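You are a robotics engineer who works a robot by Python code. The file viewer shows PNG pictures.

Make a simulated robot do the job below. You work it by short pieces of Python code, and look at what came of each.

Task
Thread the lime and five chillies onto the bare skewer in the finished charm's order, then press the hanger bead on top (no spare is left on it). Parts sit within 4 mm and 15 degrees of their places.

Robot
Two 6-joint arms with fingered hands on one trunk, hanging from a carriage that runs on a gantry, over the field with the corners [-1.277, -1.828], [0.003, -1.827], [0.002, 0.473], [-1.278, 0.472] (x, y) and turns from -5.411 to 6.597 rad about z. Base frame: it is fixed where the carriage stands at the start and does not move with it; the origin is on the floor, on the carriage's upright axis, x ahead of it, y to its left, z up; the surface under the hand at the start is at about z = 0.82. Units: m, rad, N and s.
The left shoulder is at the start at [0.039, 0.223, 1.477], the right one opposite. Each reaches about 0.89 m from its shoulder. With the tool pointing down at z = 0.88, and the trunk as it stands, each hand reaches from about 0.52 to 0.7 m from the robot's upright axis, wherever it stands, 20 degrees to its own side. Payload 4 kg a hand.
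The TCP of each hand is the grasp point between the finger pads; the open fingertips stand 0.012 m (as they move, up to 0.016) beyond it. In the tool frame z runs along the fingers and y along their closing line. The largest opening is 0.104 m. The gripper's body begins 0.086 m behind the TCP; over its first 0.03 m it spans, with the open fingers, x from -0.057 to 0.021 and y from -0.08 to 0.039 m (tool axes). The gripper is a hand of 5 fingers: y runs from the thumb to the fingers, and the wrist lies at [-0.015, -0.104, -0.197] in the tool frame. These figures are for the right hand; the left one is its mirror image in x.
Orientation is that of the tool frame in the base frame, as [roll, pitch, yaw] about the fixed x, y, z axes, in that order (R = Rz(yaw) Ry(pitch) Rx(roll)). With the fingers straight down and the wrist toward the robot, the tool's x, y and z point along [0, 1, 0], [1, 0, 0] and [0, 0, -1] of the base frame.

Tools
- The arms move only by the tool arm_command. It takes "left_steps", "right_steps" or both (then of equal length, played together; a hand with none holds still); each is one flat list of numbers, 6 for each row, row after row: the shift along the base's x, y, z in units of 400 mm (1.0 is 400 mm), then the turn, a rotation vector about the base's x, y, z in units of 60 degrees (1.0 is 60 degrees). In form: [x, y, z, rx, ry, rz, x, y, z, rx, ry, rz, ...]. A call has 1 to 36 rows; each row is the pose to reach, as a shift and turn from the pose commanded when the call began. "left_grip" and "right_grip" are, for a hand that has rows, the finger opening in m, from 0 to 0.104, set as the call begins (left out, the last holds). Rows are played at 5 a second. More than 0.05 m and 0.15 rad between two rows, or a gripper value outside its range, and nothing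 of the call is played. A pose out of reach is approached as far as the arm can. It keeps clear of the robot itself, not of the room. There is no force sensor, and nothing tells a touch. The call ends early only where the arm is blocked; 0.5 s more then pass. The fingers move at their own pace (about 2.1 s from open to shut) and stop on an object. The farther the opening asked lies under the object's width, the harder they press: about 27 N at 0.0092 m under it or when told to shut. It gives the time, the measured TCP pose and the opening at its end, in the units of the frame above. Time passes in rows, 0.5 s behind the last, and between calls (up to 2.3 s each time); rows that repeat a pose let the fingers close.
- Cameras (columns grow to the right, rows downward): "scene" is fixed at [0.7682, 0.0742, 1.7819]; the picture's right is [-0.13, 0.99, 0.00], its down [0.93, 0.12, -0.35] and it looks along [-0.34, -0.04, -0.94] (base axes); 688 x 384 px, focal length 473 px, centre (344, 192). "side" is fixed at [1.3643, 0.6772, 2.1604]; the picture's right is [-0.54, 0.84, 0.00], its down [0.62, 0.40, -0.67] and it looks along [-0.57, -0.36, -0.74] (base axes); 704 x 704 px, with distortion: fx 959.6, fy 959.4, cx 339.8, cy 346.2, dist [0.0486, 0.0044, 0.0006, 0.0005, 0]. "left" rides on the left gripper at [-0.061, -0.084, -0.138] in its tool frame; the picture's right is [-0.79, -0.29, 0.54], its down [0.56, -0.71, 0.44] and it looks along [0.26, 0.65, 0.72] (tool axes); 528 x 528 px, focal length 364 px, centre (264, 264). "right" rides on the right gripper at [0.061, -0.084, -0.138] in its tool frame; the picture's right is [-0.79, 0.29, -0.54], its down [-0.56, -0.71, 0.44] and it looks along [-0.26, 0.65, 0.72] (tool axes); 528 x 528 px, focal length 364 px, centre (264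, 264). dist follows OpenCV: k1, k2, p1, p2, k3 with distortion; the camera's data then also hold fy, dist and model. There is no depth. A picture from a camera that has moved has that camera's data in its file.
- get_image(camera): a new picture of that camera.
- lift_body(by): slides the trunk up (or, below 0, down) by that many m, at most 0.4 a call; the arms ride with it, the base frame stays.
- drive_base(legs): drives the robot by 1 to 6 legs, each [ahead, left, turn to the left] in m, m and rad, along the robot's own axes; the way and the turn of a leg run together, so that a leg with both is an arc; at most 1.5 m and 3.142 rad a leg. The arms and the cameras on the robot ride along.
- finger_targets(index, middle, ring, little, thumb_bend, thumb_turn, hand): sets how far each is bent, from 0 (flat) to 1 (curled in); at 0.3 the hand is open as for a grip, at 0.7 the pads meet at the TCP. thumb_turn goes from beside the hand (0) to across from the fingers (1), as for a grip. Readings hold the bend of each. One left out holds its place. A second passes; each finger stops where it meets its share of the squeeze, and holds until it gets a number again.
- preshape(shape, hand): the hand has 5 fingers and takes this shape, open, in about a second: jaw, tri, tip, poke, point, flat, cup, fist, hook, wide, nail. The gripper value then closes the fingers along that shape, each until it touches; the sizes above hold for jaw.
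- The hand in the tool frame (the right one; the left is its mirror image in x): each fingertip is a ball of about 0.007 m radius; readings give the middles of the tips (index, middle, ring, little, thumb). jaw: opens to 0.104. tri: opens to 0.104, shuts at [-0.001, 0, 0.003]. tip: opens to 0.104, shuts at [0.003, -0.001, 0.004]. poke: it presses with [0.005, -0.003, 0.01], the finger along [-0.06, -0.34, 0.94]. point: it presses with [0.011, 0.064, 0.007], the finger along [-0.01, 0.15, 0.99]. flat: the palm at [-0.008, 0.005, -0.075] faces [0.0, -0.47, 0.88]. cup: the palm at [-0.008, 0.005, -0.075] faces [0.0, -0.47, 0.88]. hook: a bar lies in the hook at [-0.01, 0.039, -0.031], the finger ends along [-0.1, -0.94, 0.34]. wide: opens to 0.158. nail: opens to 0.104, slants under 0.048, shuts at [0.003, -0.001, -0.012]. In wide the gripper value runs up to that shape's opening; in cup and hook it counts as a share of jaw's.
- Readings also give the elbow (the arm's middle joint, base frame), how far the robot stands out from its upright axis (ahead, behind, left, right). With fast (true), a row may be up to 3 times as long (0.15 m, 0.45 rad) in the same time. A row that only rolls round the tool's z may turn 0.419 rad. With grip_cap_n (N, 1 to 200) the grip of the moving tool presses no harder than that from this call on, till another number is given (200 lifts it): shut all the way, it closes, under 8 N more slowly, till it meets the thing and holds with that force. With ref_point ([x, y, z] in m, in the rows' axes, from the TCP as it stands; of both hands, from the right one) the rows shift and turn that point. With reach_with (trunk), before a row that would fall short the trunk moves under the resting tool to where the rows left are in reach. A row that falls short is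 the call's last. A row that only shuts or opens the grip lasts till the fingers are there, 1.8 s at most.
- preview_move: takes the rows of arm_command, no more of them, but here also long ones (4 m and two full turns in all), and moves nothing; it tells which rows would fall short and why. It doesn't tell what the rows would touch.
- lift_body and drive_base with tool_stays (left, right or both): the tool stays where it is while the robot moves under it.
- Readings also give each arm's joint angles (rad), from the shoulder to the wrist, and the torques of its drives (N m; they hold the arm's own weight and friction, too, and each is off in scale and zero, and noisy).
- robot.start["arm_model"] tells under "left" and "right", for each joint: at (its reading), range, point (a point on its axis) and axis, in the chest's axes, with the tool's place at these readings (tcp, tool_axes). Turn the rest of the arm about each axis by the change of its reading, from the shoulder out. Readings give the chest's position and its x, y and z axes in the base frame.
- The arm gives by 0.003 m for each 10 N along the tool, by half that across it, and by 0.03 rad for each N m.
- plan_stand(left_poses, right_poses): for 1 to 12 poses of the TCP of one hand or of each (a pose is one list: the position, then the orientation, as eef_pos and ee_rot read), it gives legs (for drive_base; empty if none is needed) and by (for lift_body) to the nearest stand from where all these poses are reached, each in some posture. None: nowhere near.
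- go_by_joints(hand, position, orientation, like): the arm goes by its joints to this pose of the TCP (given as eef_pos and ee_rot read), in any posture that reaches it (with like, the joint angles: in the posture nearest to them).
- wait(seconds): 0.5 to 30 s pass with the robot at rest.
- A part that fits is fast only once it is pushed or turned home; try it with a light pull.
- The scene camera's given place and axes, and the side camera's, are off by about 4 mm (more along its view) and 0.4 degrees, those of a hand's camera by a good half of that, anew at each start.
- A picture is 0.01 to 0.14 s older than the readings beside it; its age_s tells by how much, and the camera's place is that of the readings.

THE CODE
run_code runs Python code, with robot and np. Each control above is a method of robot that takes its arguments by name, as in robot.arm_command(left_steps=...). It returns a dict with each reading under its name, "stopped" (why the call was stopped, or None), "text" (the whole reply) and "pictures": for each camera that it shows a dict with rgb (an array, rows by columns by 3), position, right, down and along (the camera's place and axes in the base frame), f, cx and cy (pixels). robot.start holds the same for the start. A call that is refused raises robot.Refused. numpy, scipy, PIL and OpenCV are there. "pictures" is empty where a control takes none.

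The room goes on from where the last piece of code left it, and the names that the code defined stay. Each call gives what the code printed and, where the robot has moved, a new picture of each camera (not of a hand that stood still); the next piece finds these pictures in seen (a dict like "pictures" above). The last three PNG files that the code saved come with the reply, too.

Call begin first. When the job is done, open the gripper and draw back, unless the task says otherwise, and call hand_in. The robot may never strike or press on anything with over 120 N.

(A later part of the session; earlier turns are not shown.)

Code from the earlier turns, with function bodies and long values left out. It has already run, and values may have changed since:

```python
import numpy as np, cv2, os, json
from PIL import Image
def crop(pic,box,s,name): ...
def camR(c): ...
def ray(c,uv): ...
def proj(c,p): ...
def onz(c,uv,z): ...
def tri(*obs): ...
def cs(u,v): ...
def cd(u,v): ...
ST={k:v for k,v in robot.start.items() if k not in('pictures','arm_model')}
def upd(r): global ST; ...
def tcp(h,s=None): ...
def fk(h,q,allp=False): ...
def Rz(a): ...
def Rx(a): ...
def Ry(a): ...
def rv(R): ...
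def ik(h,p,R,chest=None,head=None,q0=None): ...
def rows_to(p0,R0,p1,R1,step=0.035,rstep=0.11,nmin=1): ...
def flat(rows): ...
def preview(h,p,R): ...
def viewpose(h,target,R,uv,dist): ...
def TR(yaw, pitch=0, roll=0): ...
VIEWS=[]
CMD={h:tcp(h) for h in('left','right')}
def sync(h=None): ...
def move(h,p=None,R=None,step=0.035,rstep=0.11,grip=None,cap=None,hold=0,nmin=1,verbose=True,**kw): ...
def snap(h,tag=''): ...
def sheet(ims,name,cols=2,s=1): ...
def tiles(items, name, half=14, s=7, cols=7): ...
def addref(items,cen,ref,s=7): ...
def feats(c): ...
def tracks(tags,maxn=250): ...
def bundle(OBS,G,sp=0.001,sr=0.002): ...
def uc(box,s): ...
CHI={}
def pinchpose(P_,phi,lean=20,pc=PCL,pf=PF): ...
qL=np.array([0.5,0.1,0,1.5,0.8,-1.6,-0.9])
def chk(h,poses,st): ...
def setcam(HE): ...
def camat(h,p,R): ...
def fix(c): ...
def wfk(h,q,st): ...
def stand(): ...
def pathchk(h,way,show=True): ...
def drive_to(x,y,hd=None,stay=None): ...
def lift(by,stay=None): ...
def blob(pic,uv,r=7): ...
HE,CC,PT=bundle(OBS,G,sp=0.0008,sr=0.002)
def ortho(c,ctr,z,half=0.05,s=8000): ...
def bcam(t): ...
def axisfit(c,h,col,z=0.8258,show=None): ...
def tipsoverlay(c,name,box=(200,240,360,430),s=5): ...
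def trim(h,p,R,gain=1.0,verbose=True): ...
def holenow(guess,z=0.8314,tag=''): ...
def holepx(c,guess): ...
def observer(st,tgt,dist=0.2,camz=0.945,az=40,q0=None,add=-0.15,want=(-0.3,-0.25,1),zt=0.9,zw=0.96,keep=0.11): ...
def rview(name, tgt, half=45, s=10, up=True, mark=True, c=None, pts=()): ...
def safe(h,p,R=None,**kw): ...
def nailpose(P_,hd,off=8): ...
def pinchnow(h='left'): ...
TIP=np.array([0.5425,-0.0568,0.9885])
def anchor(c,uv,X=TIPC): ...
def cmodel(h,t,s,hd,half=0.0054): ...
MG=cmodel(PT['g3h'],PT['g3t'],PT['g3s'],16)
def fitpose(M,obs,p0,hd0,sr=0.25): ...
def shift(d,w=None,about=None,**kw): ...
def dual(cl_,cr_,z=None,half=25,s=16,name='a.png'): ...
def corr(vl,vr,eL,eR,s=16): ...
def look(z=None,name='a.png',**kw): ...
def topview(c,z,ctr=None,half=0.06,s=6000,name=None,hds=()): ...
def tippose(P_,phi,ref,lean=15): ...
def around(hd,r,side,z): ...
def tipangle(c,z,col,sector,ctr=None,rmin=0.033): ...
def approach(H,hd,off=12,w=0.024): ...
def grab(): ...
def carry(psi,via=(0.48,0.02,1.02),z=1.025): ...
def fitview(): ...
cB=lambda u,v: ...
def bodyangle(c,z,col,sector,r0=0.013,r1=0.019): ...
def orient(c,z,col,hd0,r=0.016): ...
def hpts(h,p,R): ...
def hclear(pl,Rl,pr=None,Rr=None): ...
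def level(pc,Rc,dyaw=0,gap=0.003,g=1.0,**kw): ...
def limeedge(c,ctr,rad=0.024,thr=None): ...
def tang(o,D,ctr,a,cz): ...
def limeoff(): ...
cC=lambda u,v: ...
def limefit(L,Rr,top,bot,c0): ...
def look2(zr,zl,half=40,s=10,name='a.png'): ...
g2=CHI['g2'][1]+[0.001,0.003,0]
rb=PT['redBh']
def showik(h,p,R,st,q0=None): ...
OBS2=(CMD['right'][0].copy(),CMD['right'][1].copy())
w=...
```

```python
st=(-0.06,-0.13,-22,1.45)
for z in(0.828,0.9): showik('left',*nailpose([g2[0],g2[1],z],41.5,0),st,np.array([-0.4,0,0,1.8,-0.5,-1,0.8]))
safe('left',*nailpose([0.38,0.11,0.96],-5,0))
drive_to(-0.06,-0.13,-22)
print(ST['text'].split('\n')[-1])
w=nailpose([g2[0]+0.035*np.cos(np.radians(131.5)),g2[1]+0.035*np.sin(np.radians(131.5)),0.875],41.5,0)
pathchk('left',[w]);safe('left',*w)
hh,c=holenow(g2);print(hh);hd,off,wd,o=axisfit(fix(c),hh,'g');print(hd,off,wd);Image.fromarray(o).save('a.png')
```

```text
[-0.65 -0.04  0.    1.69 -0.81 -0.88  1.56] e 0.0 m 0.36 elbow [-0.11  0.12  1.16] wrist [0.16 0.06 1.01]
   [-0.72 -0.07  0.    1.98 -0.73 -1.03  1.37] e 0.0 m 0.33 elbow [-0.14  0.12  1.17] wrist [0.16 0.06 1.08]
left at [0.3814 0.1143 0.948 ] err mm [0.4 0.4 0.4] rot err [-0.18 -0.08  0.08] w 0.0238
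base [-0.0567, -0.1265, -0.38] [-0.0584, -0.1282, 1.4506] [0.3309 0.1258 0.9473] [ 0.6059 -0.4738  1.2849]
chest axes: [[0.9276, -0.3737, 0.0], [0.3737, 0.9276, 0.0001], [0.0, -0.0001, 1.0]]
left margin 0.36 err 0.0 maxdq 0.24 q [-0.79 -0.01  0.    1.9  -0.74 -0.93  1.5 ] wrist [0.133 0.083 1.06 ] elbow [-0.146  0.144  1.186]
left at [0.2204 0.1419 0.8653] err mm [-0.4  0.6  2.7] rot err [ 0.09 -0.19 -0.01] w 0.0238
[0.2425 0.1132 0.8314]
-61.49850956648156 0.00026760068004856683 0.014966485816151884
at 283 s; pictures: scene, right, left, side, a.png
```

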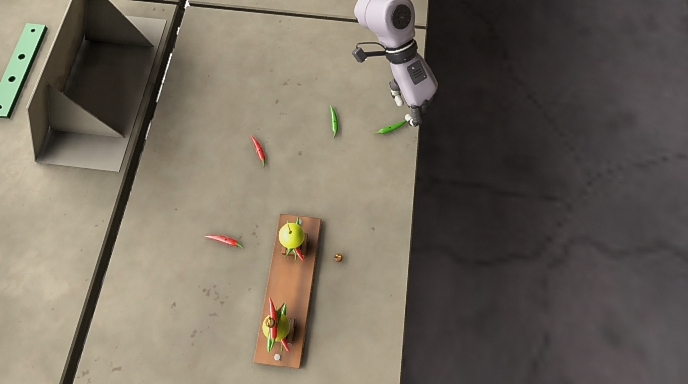

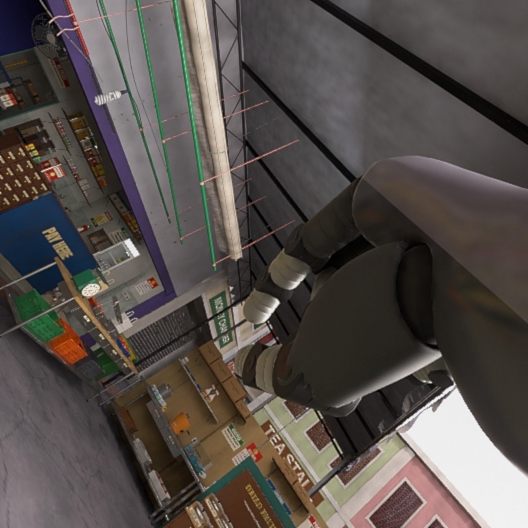

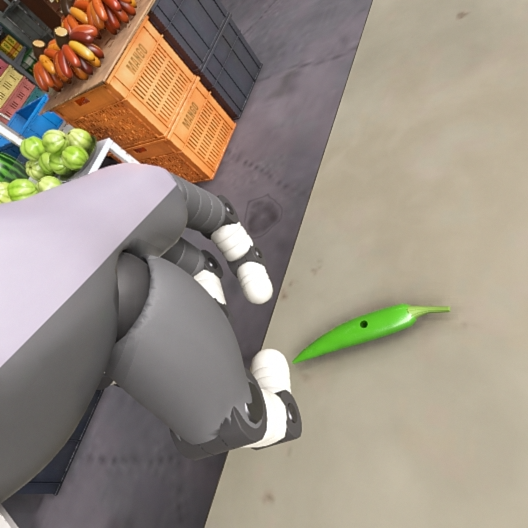

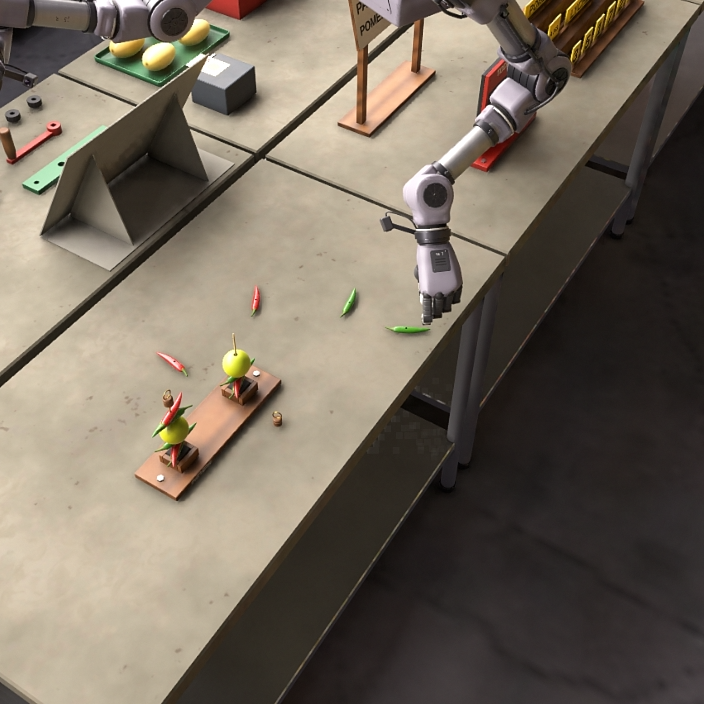

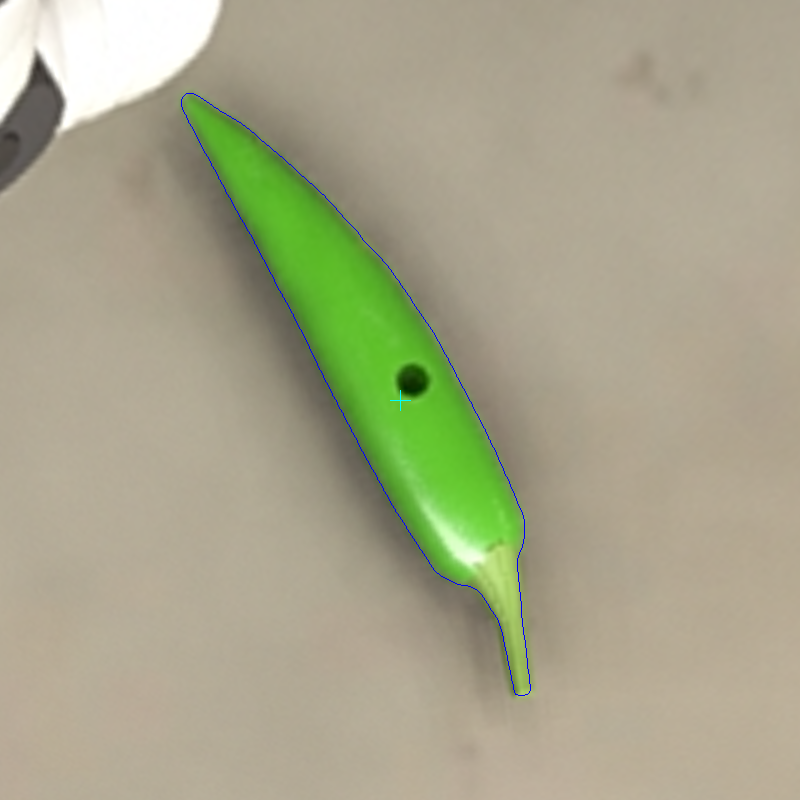

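```python
H=hh.copy();c0=approach(H,28.5);c1,c2=grab()
sheet([tipsoverlay(x,None,(190,250,380,425),3) for x in(c0,c1,c2)],'a.png',3);print(blob(c2,(264,327),4))
```

```text
left at [0.2406 0.1179 0.8383] err mm [0.2 1.2 0.7] rot err [ 0.1  -0.03  0.19] w 0.0238
hole [0.2429 0.1136 0.8314] off [  0.3  -0.8 -19.3]
hole [0.2426 0.1137 0.8314] off [ 0.7  0.2 -3.3] [-4.27, 0.12, 0.06, 5.88, -1.12, -0.12, 0.13]
[0.244  0.1131 0.8315] [-4.2, 0.35, 0.27, 6.17, -0.96, -0.28, 0.06] 0.0238
[0.2435 0.1136 0.8304] [-4.27, 0.83, -0.3, 6.28, -0.93, -0.18, 0.18] 0.0238
[0.2429 0.1141 0.8282] [-4.12, 0.92, 0.14, 5.74, -1.11, -0.11, 0.13] 0.0238
[0.2425 0.1139 0.8281] [-5.44, 0.56, -0.14, 5.77, -1.02, -0.16, 0.14] 0.0237
[0.2424 0.1139 0.8278] [-4.82, 1.06, 0.26, 4.98, -0.82, -0.19, 0.06] 0.0242
final off [ 0.9 -0.   3.6]
left at [0.2406 0.1174 0.8154] err mm [-0.5  1.2  1.7] rot err [0.15 0.09 0.25] w 0.0088
left at [0.2399 0.1166 0.8241] err mm [-1.2  0.4  0.4] rot err [0.15 0.09 0.25] w 0.0081
left at [0.2406 0.1163 0.8342] err mm [-0.5  0.1  0.5] rot err [0.15 0.09 0.25] w 0.0081
(array([262.816 , 327.3858]), np.float64(7.4202218399063415))
at 292 s; pictures: scene, left, side, a.png
```

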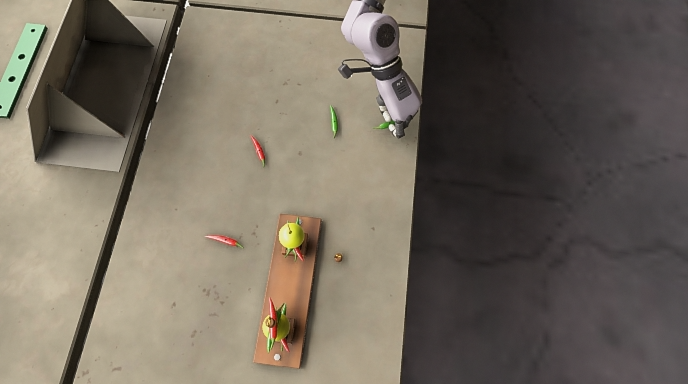

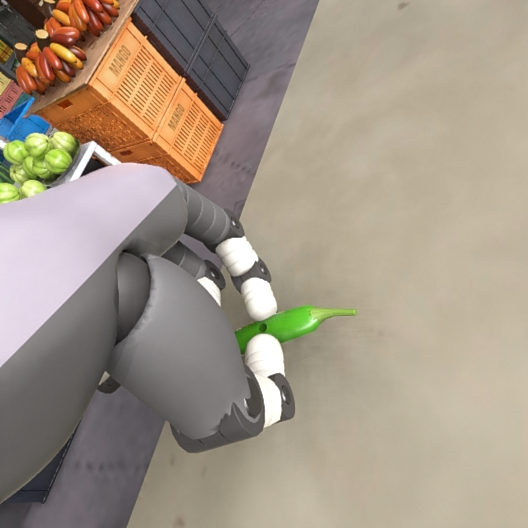

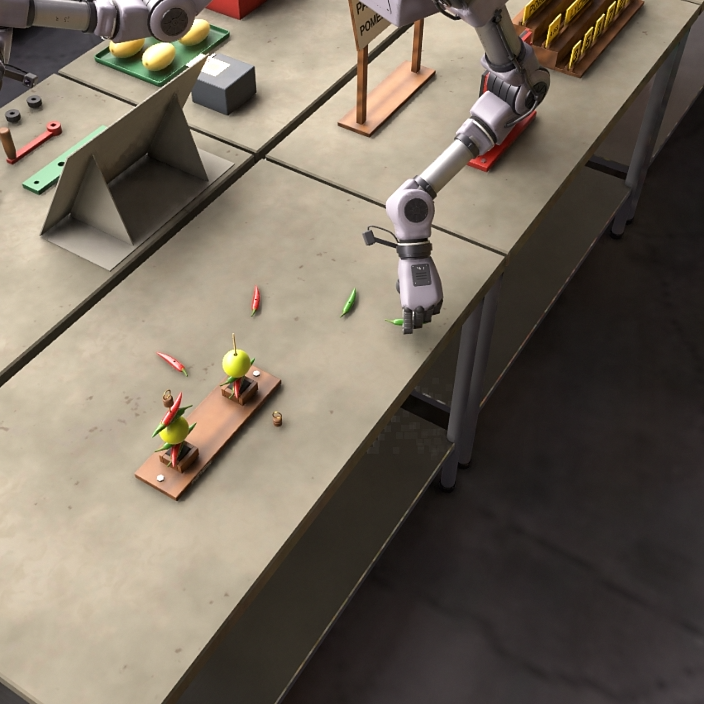

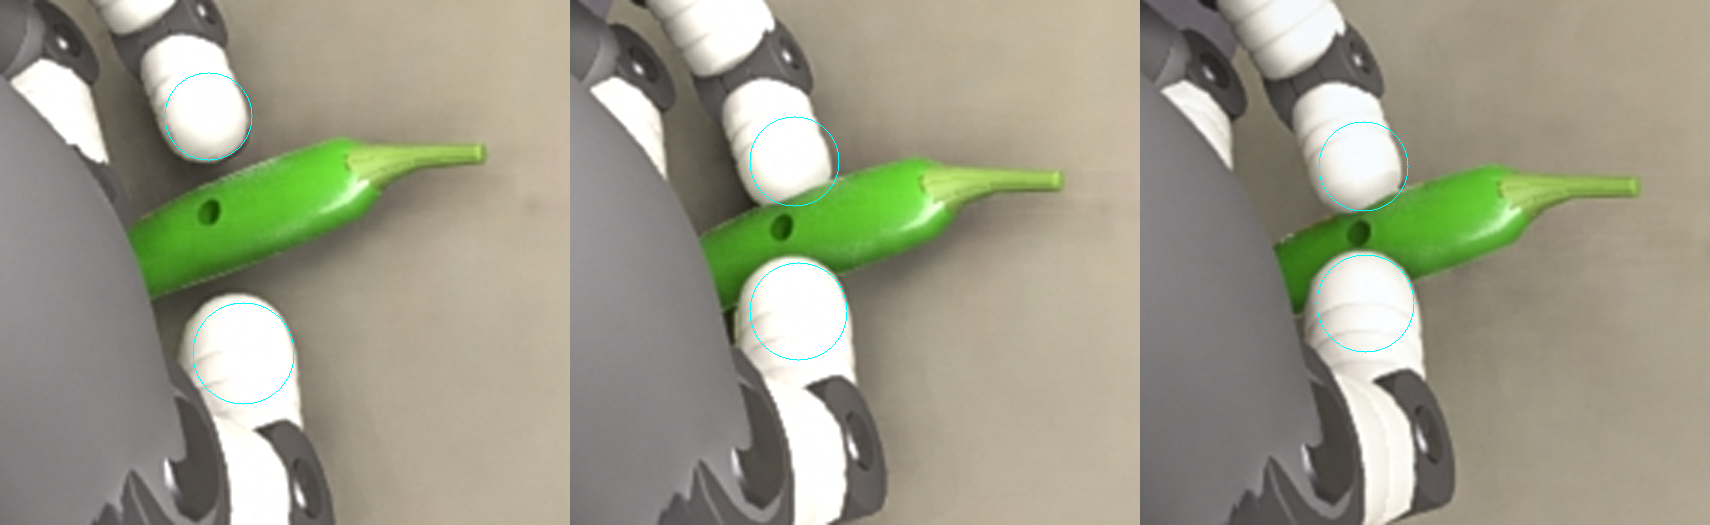

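```python
shift([0,0,0.03],step=0.01,cap=3.5)
safe('left',*nailpose([0.35,0.0,0.885],-25,0),step=0.02,rstep=0.09)
def home_stand():
    drive_to(*ST['robot x, y, heading'][:2],-34.2);drive_to(-0.005,0.1)
    if 'cut' in ST['text'].split('\n')[-1]: print(ST['text'].split('\n')[-1])
home_stand();c=snap('left');print(blob(c,(263,327),4),ST['left_width'])
safe('right',OBS2[0]+[0.0,-0.06,0.08],OBS2[1]);safe('right',*OBS2)
```

```text
left at [0.2394 0.1177 0.8632] err mm [-1.7  1.5 -0.5] rot err [0.11 0.14 0.25] w 0.007
left at [0.3516 0.0039 0.8728] err mm [-0.7  0.6  0.2] rot err [0.14 0.03 0.26] w 0.0065
base [-0.0563, -0.1283, -0.603] [-0.0584, -0.1282, 1.4506] [ 0.3708 -0.0874  0.8726] [ 0.5162 -0.6069  1.2862]
base [-0.0105, 0.1036, -0.594] [-0.0108, 0.1003, 1.4511] [0.4194 0.1415 0.8728] [ 0.5654 -0.3784  1.2861]
(array([264.2099, 327.5857]), np.float64(7.162159056642498)) 0.0065
right at [ 0.5441 -0.2395  1.0677] err mm [ 0.6  3.  -0.8] rot err [ 0.13 -0.13  0.18] w 0.0114
right at [ 0.5424 -0.1838  0.9922] err mm [-1.1 -1.3  3.7] rot err [ 0.19 -0.27  0.09] w 0.0114
at 303 s; pictures: scene, right, left, side
```

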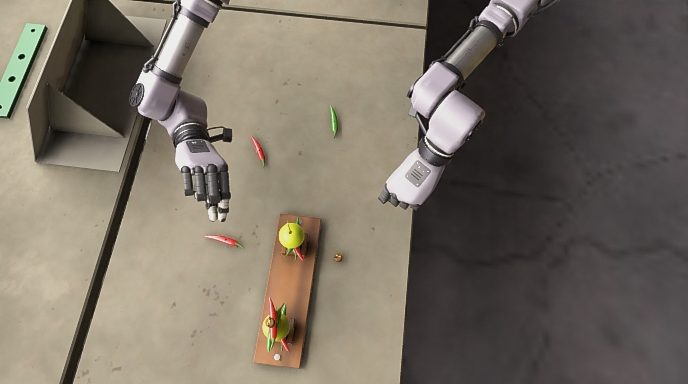

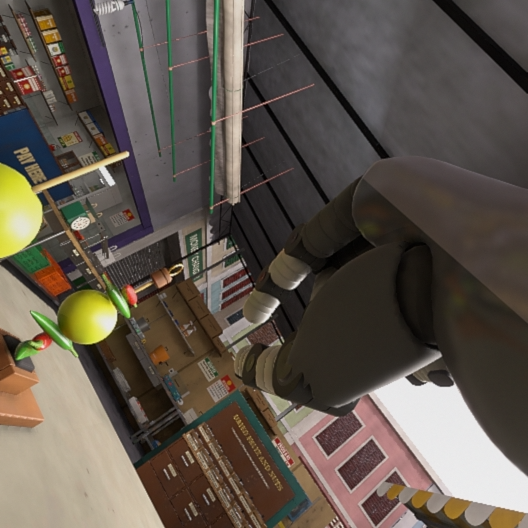

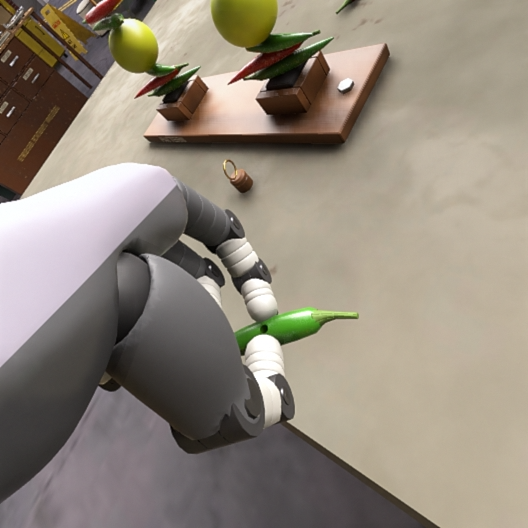

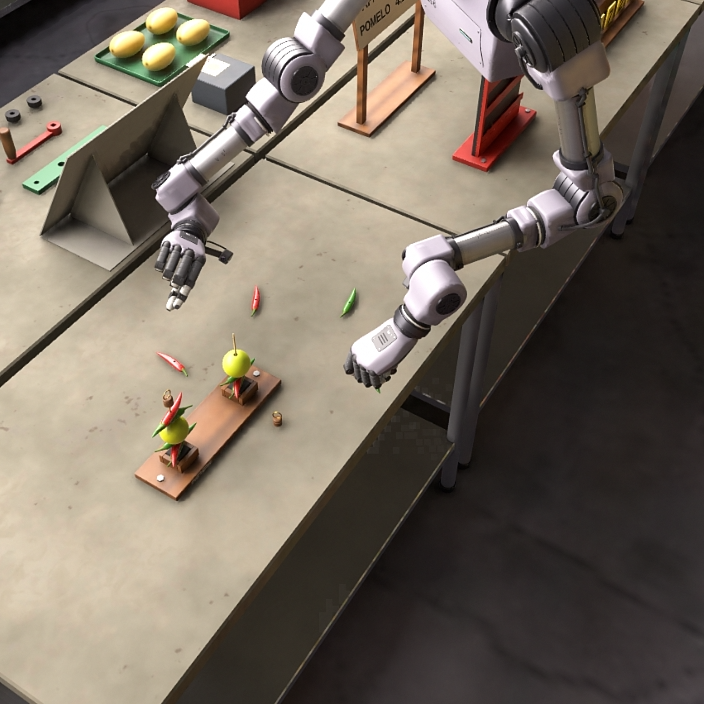

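```python
safe('left',*nailpose([0.47,0.08,0.95],-62,0),step=0.02,rstep=0.08)
safe('left',*nailpose([0.50,0.03,1.02],-86,0),step=0.02,rstep=0.08)
safe('left',*nailpose([TIP[0],TIP[1]-0.002,1.025],-86,0),step=0.015,hold=1)
cl_,vc=fitview()
```

```text
left at [0.4737 0.0828 0.9372] err mm [-0.2  1.5 -0.4] rot err [ 0.37 -0.13 -0.21] w 0.0065
left at [0.5039 0.0314 1.0074] err mm [-0.1  1.8 -0.2] rot err [0.21 0.01 0.24] w 0.0065
left at [ 0.5482 -0.0578  1.0125] err mm [ 1.7  1.4 -0.1] rot err [0.2  0.07 0.3 ] w 0.0059
blob (array([263.2512, 330.0667]), np.float64(7.9486461508214905)) 0.0059
at 308 s; pictures: scene, left, side, a.png
```

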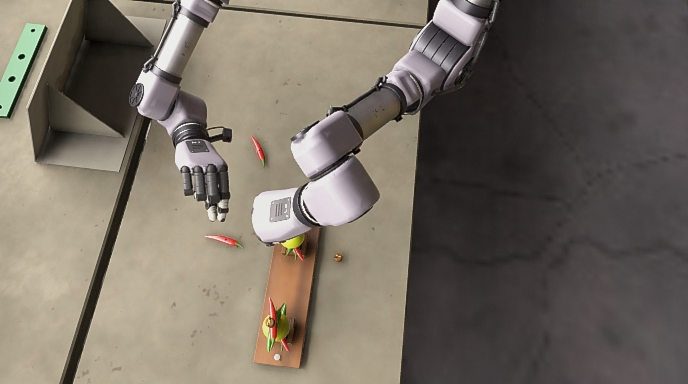

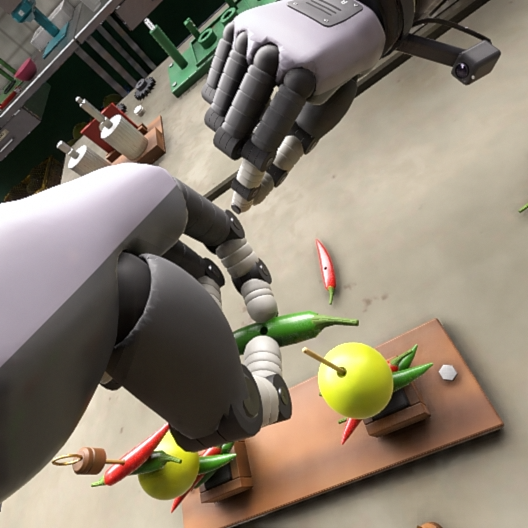

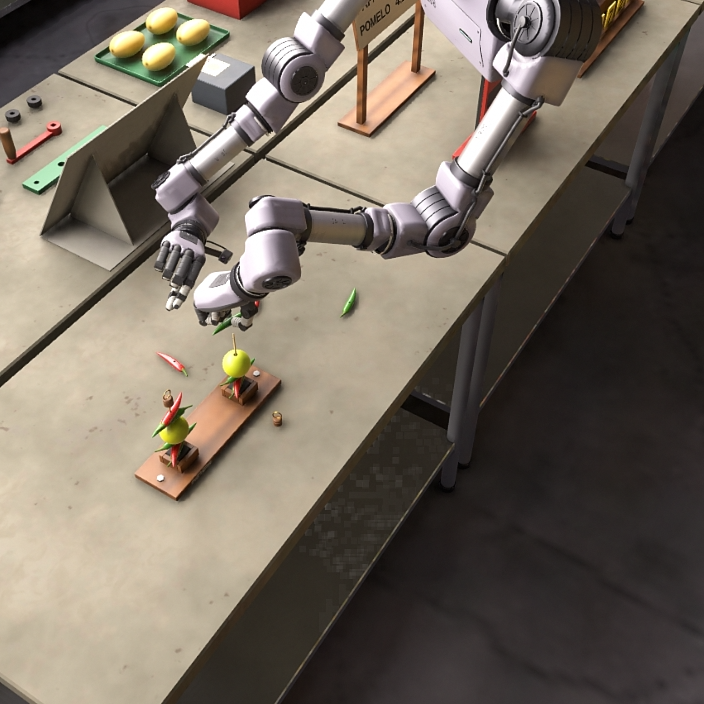

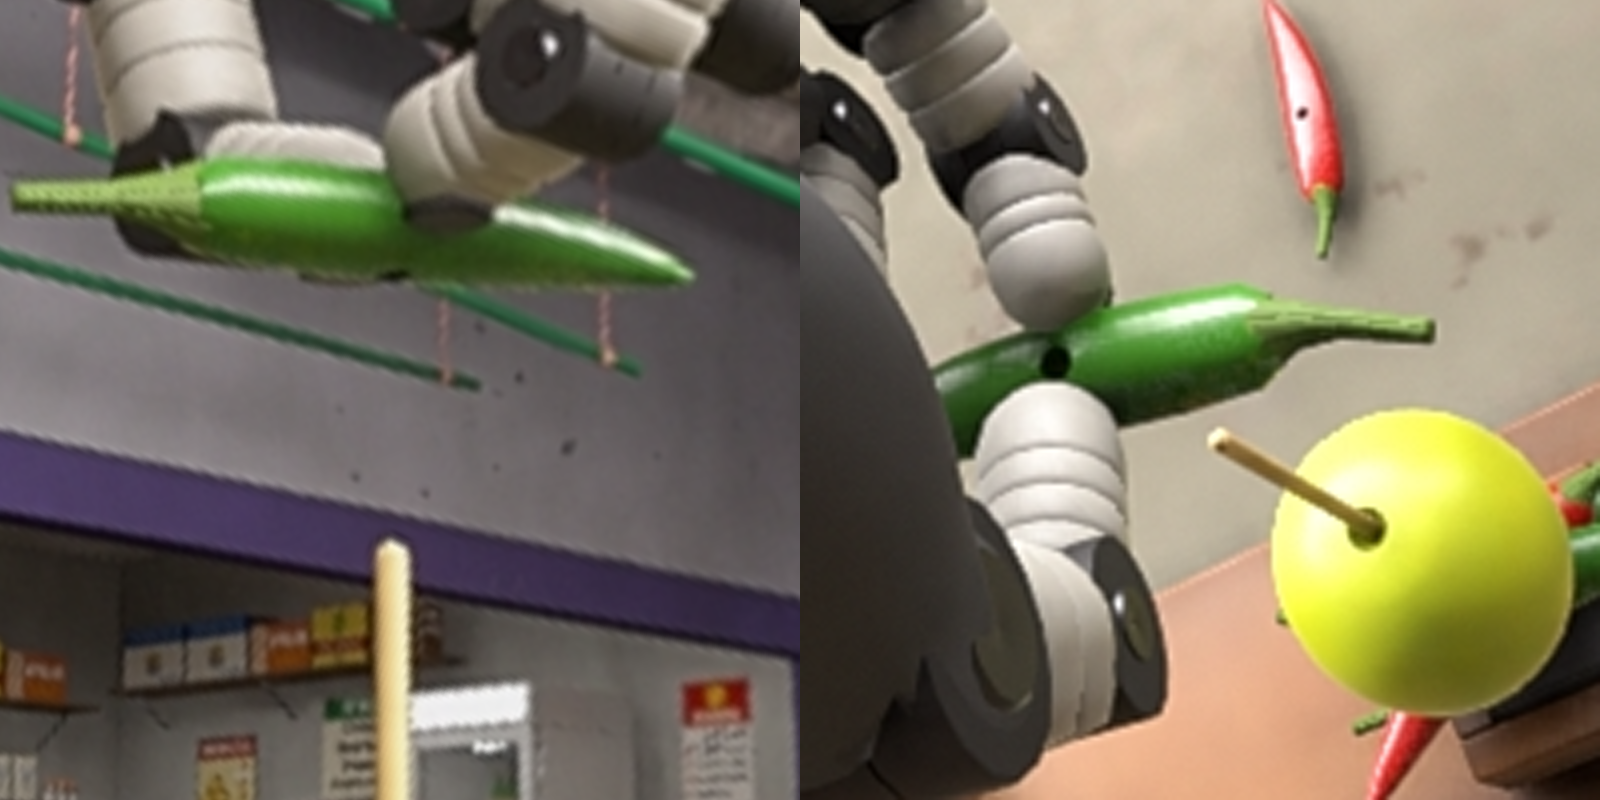

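```python
L,sL=anchor(fix(cl_),cB(1219,440));Rr,sR=anchor(vc,(392,556));print(sL*1e3,sR*1e3)
pc,Rc=fitpose(MG,[('stem',L,cB(1433,329)),('top',L,(263.25,330.07)),('stem',Rr,(14,197)),('tip',Rr,(693,275)),('bot',Rr,(392,275))],pinchnow(),170)
ch=Rc@(MG['stem']-MG['tip']);dy=171.4-np.degrees(np.arctan2(ch[1],ch[0]))%360;print(dy)
if np.degrees(np.arccos(Rc[2,2]))<14 and abs(dy)<10:
    level(pc,Rc,dy,0.004,g=0.8);vl,vr=look();print(blob(VIEWS[-2],(263,330),3),hclear(*CMD['left']))
```

```text
[-1.4097 -0.7454 -0.1718] [ 0.6588 -0.4627 -0.9681]
fit cost 0.87 centre [ 0.5431 -0.0553  1.0214] axis [-0.0638  0.0972  0.9932] chord heading 167.5 bottom-tip [ 0.9  1.  27.5] top-tip [ 0.3  2.  38.2]
3.919808994560583
left at [ 0.5464 -0.0577  0.9883] err mm [ 0.9  1.9 -0.4] rot err [0.28 0.06 0.1 ] w 0.0059
torq [13.61, -1.12, 0.09, 7.27, -0.33, 0.23, 0.05] w 0.0059 pinch [ 0.543  -0.0586  1.0009]
(array([263.3611, 330.0453]), np.float64(7.8702102973889865)) 0.035
at 309 s; pictures: scene, left, side, a.png
```

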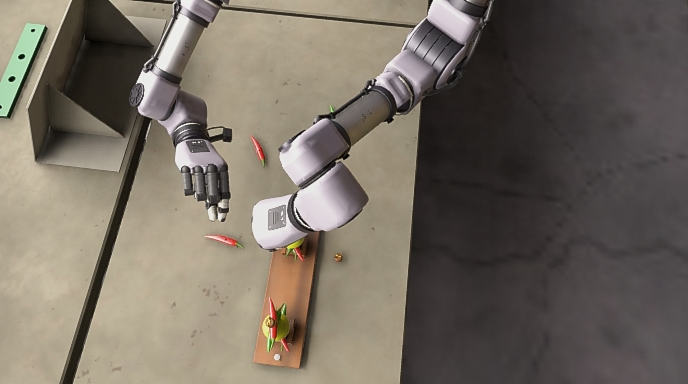

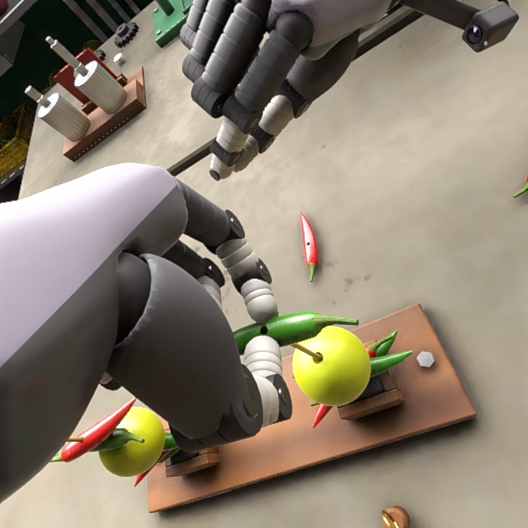

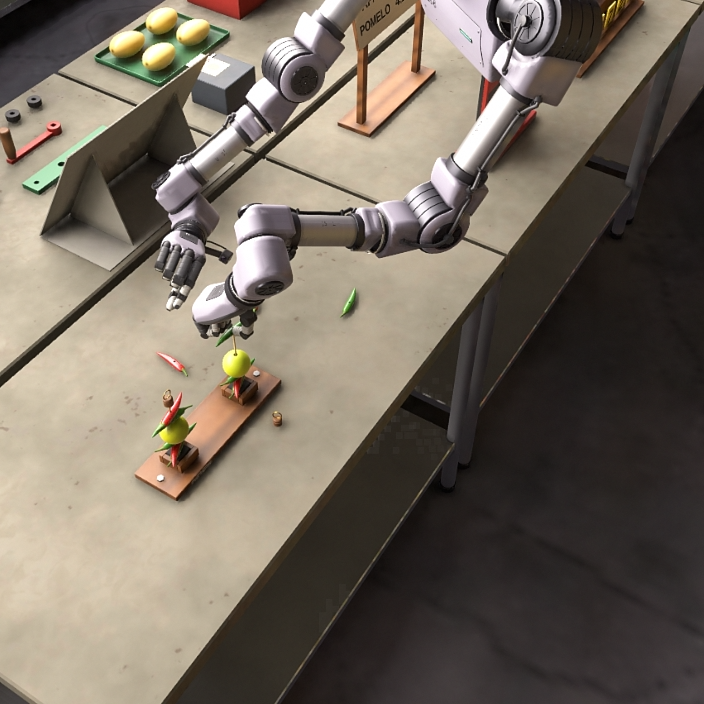

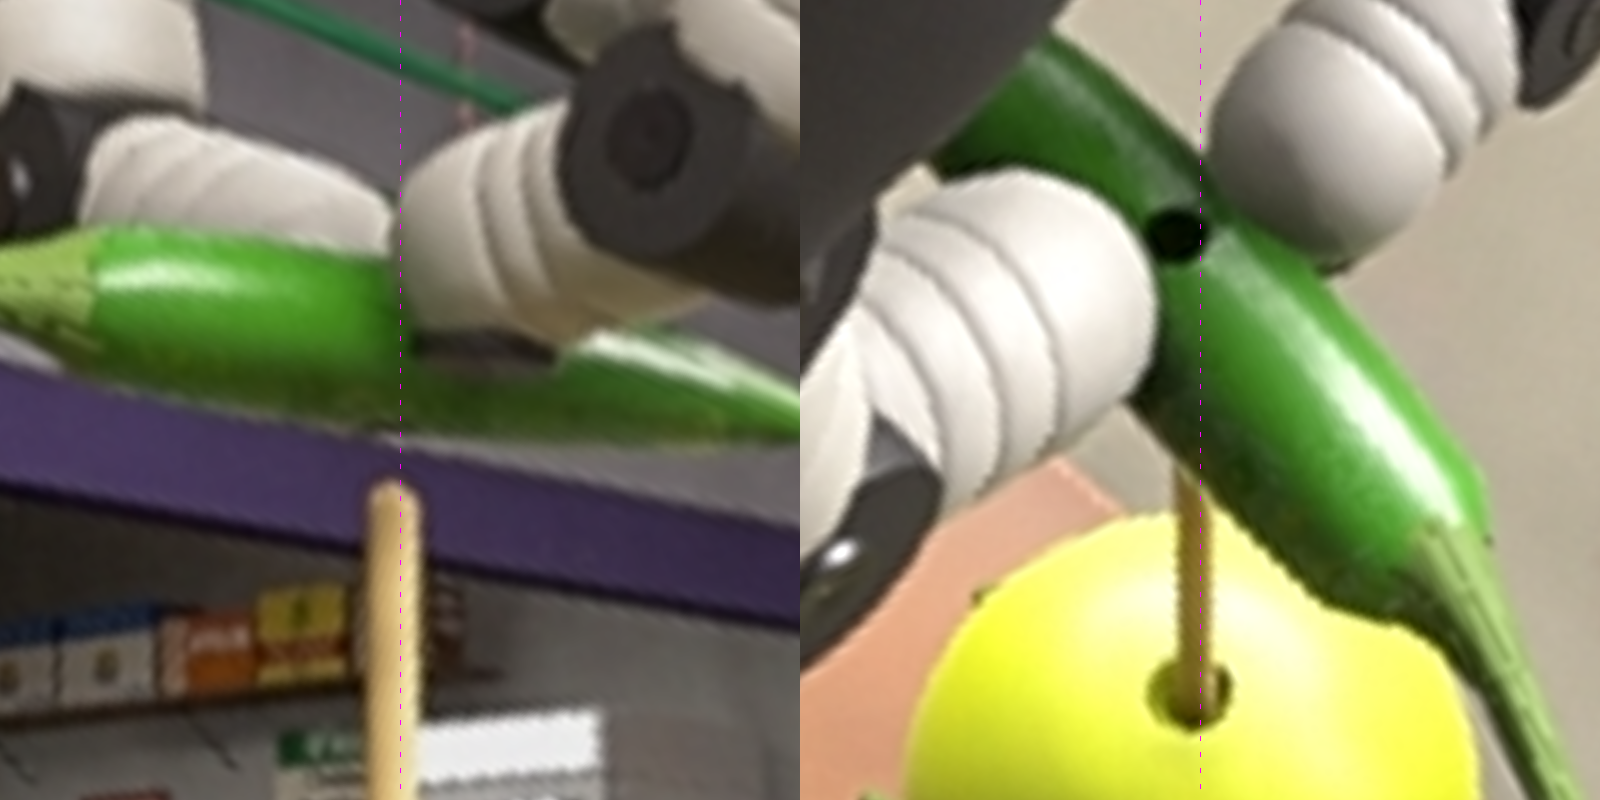

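```python
shift(corr(vl,vr,-11,-4)+[0,0,-0.001],nmin=2,hold=1)
shift([0,0,-0.007],step=0.002,hold=1);vl,vr=look();print(blob(VIEWS[-2],(263,330),3))
```

```text
left at [ 0.5466 -0.0588  0.9877] err mm [ 1.4  1.4 -0. ] rot err [ 0.06 -0.09  0.11] w 0.0056
left at [ 0.5457 -0.0585  0.9803] err mm [ 0.5  1.7 -0.4] rot err [ 0.06 -0.09  0.11] w 0.0056
torq [13.94, -0.82, -0.17, 6.72, -0.3, 0.19, 0.07] w 0.0056 pinch [ 0.5423 -0.0593  0.9929]
(array([263.8511, 328.3915]), np.float64(7.549346146556425))
at 311 s; pictures: scene, left, side, a.png
```

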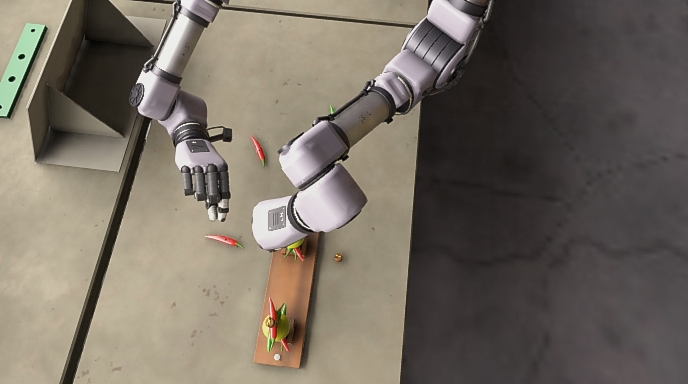

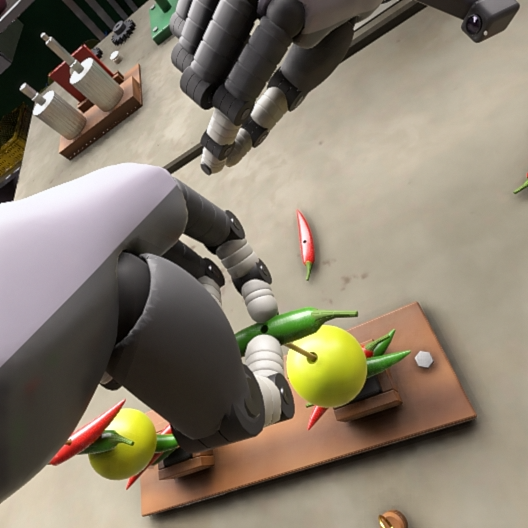

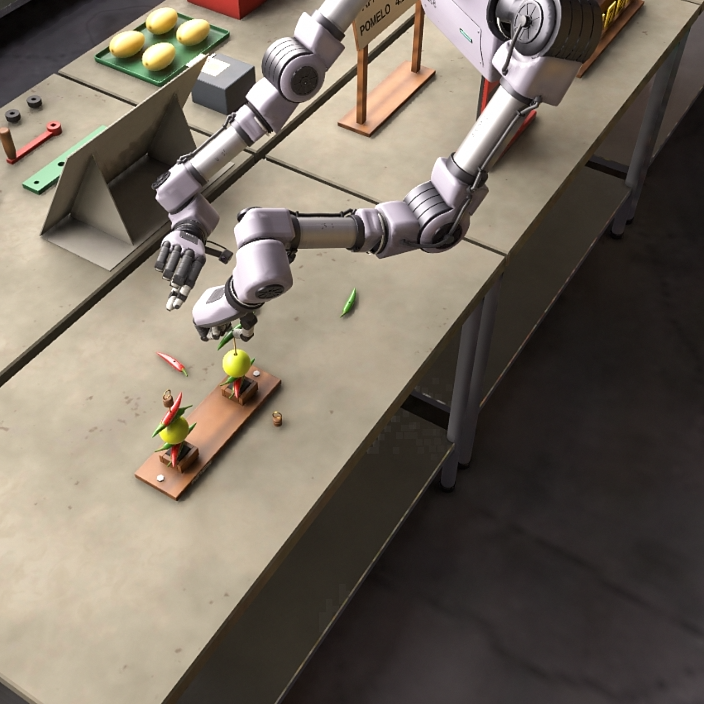

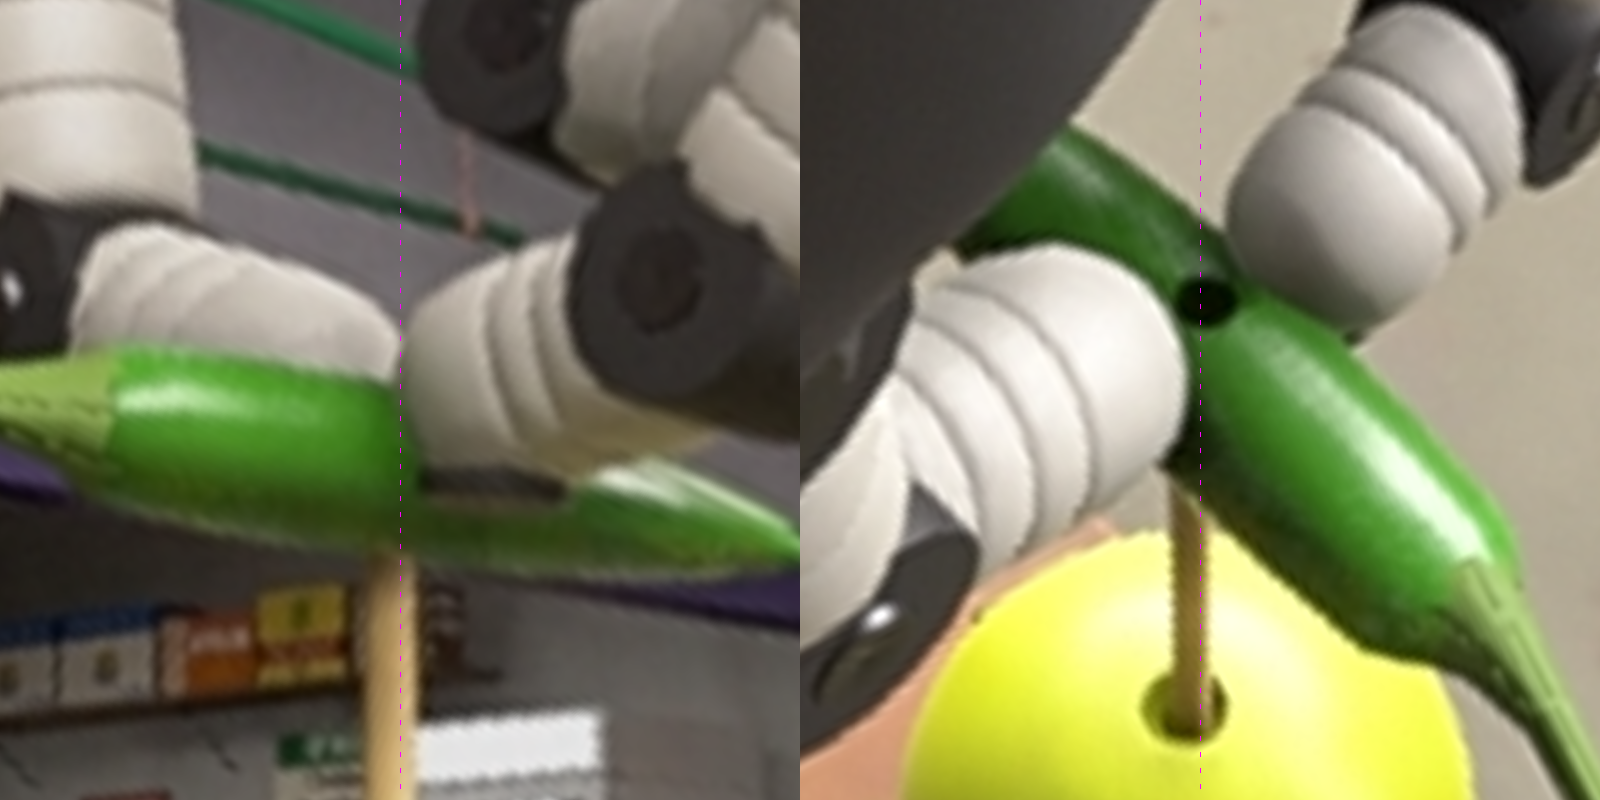

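```python
shift(corr(vl,vr,11,0)+[0,0,-0.003],step=0.002)
shift([0,0,-0.013],step=0.003,hold=1);vl,vr=look(z=0.982)
```

```text
left at [ 0.5471 -0.0569  0.9779] err mm [1.4 2.8 0.2] rot err [ 0.03  0.14 -0.  ] w 0.0056
left at [ 0.5444 -0.0574  0.9652] err mm [-1.3  2.3  0.5] rot err [0.05 0.03 0.11] w 0.0056
torq [14.13, -0.86, -0.03, 7.56, -0.31, 0.14, 0.1] w 0.0056 pinch [ 0.541  -0.0582  0.9778]
at 313 s; pictures: scene, left, side, a.png
```

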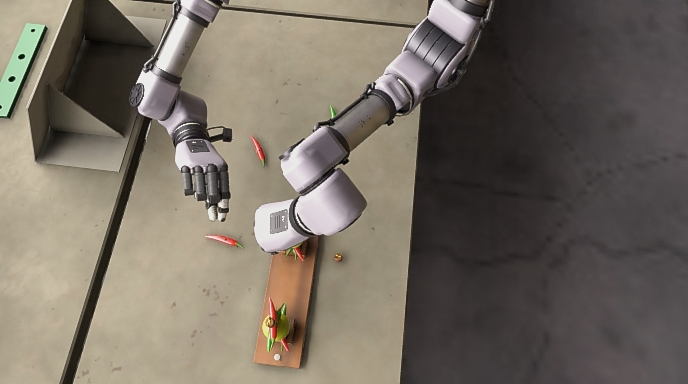

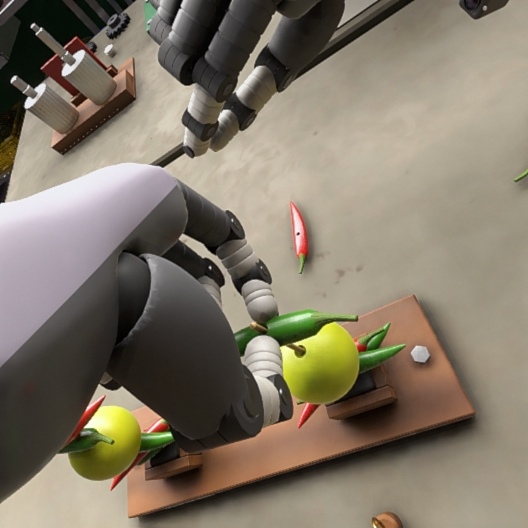

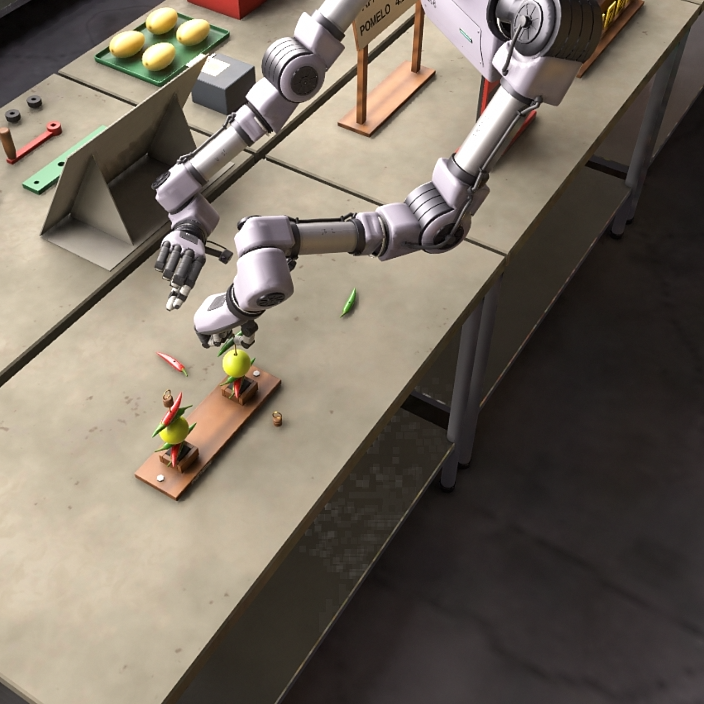

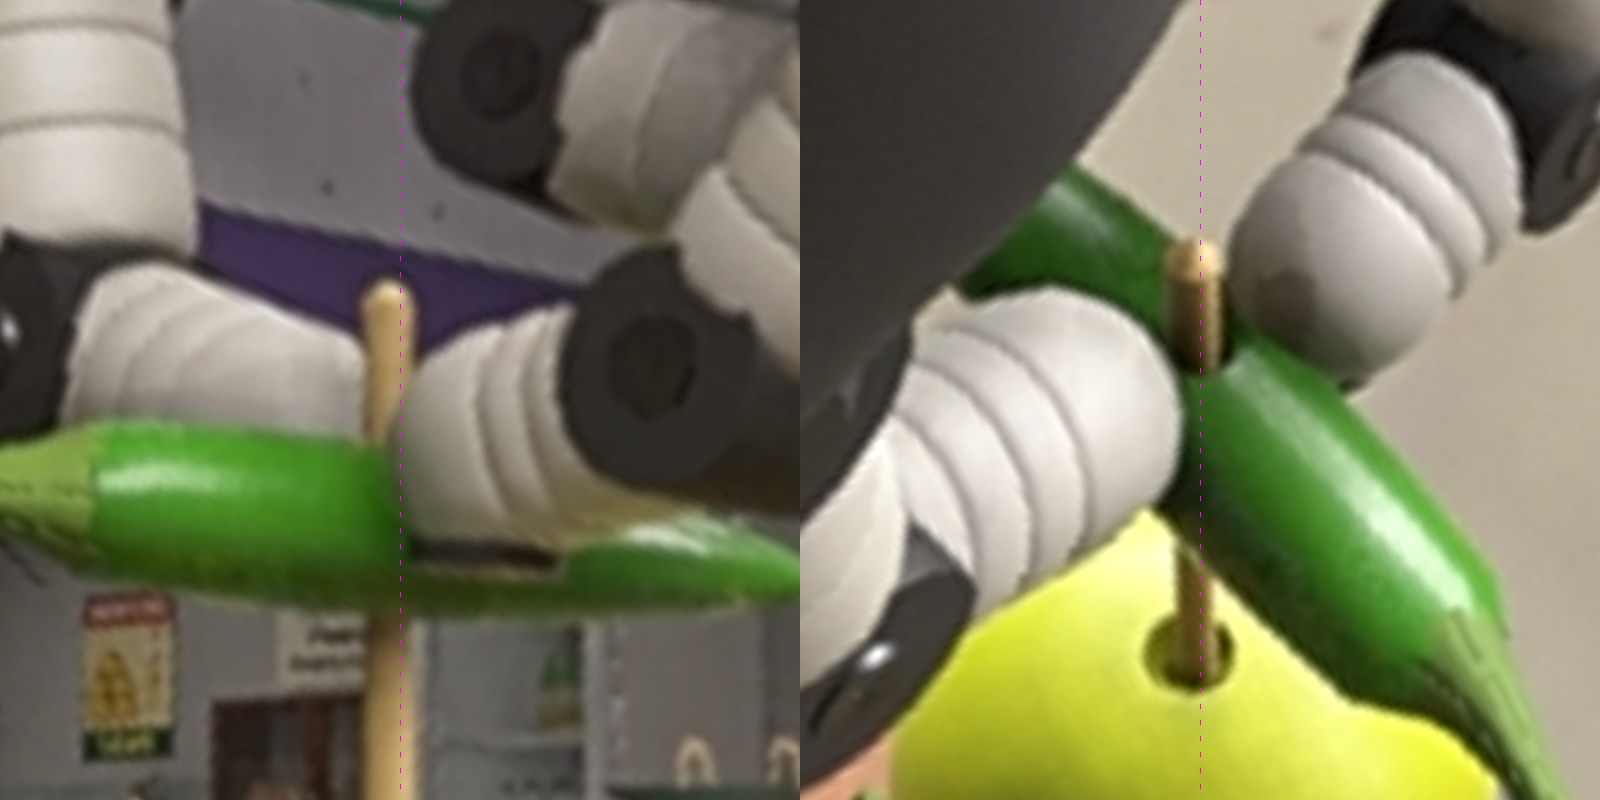

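```python
shift([0,0,-0.031],step=0.004,hold=1);vl,vr=look2(0.96,0.94,half=45,s=9,name='b.png')
move('left',grip=0.022,hold=6)
shift([0,0,0.075],step=0.012)
safe('left',*nailpose([0.56,0.03,1.03],-75))
c=snap('left');cc=fix(c);sc=fix(snap('scene'))
sheet([topview(cc,0.942,hds=[171.4]),topview(sc,0.942,hds=[171.4])],'a.png')
```

```text
left at [ 0.5465 -0.0562  0.9338] err mm [0.8 3.5 0.1] rot err [ 0.15  0.1  -0.07] w 0.0056
torq [14.85, -0.03, 0.36, 7.41, -0.26, 0.19, 0.08] w 0.0056 tcp [ 0.5465 -0.0562  0.9338]
left at [ 0.5467 -0.0562  0.9341] err mm [1.  3.5 0.4] rot err [ 0.11 -0.02  0.11] w 0.022
left at [ 0.5461 -0.0566  1.0078] err mm [ 0.4  3.1 -0.9] rot err [ 0.11 -0.02  0.11] w 0.022
left at [0.5628 0.0308 1.017 ] err mm [-1.2 -0.1 -0.6] rot err [-0.09 -0.16  0.09] w 0.022
at 321 s; pictures: scene, left, side, b.png, a.png
```

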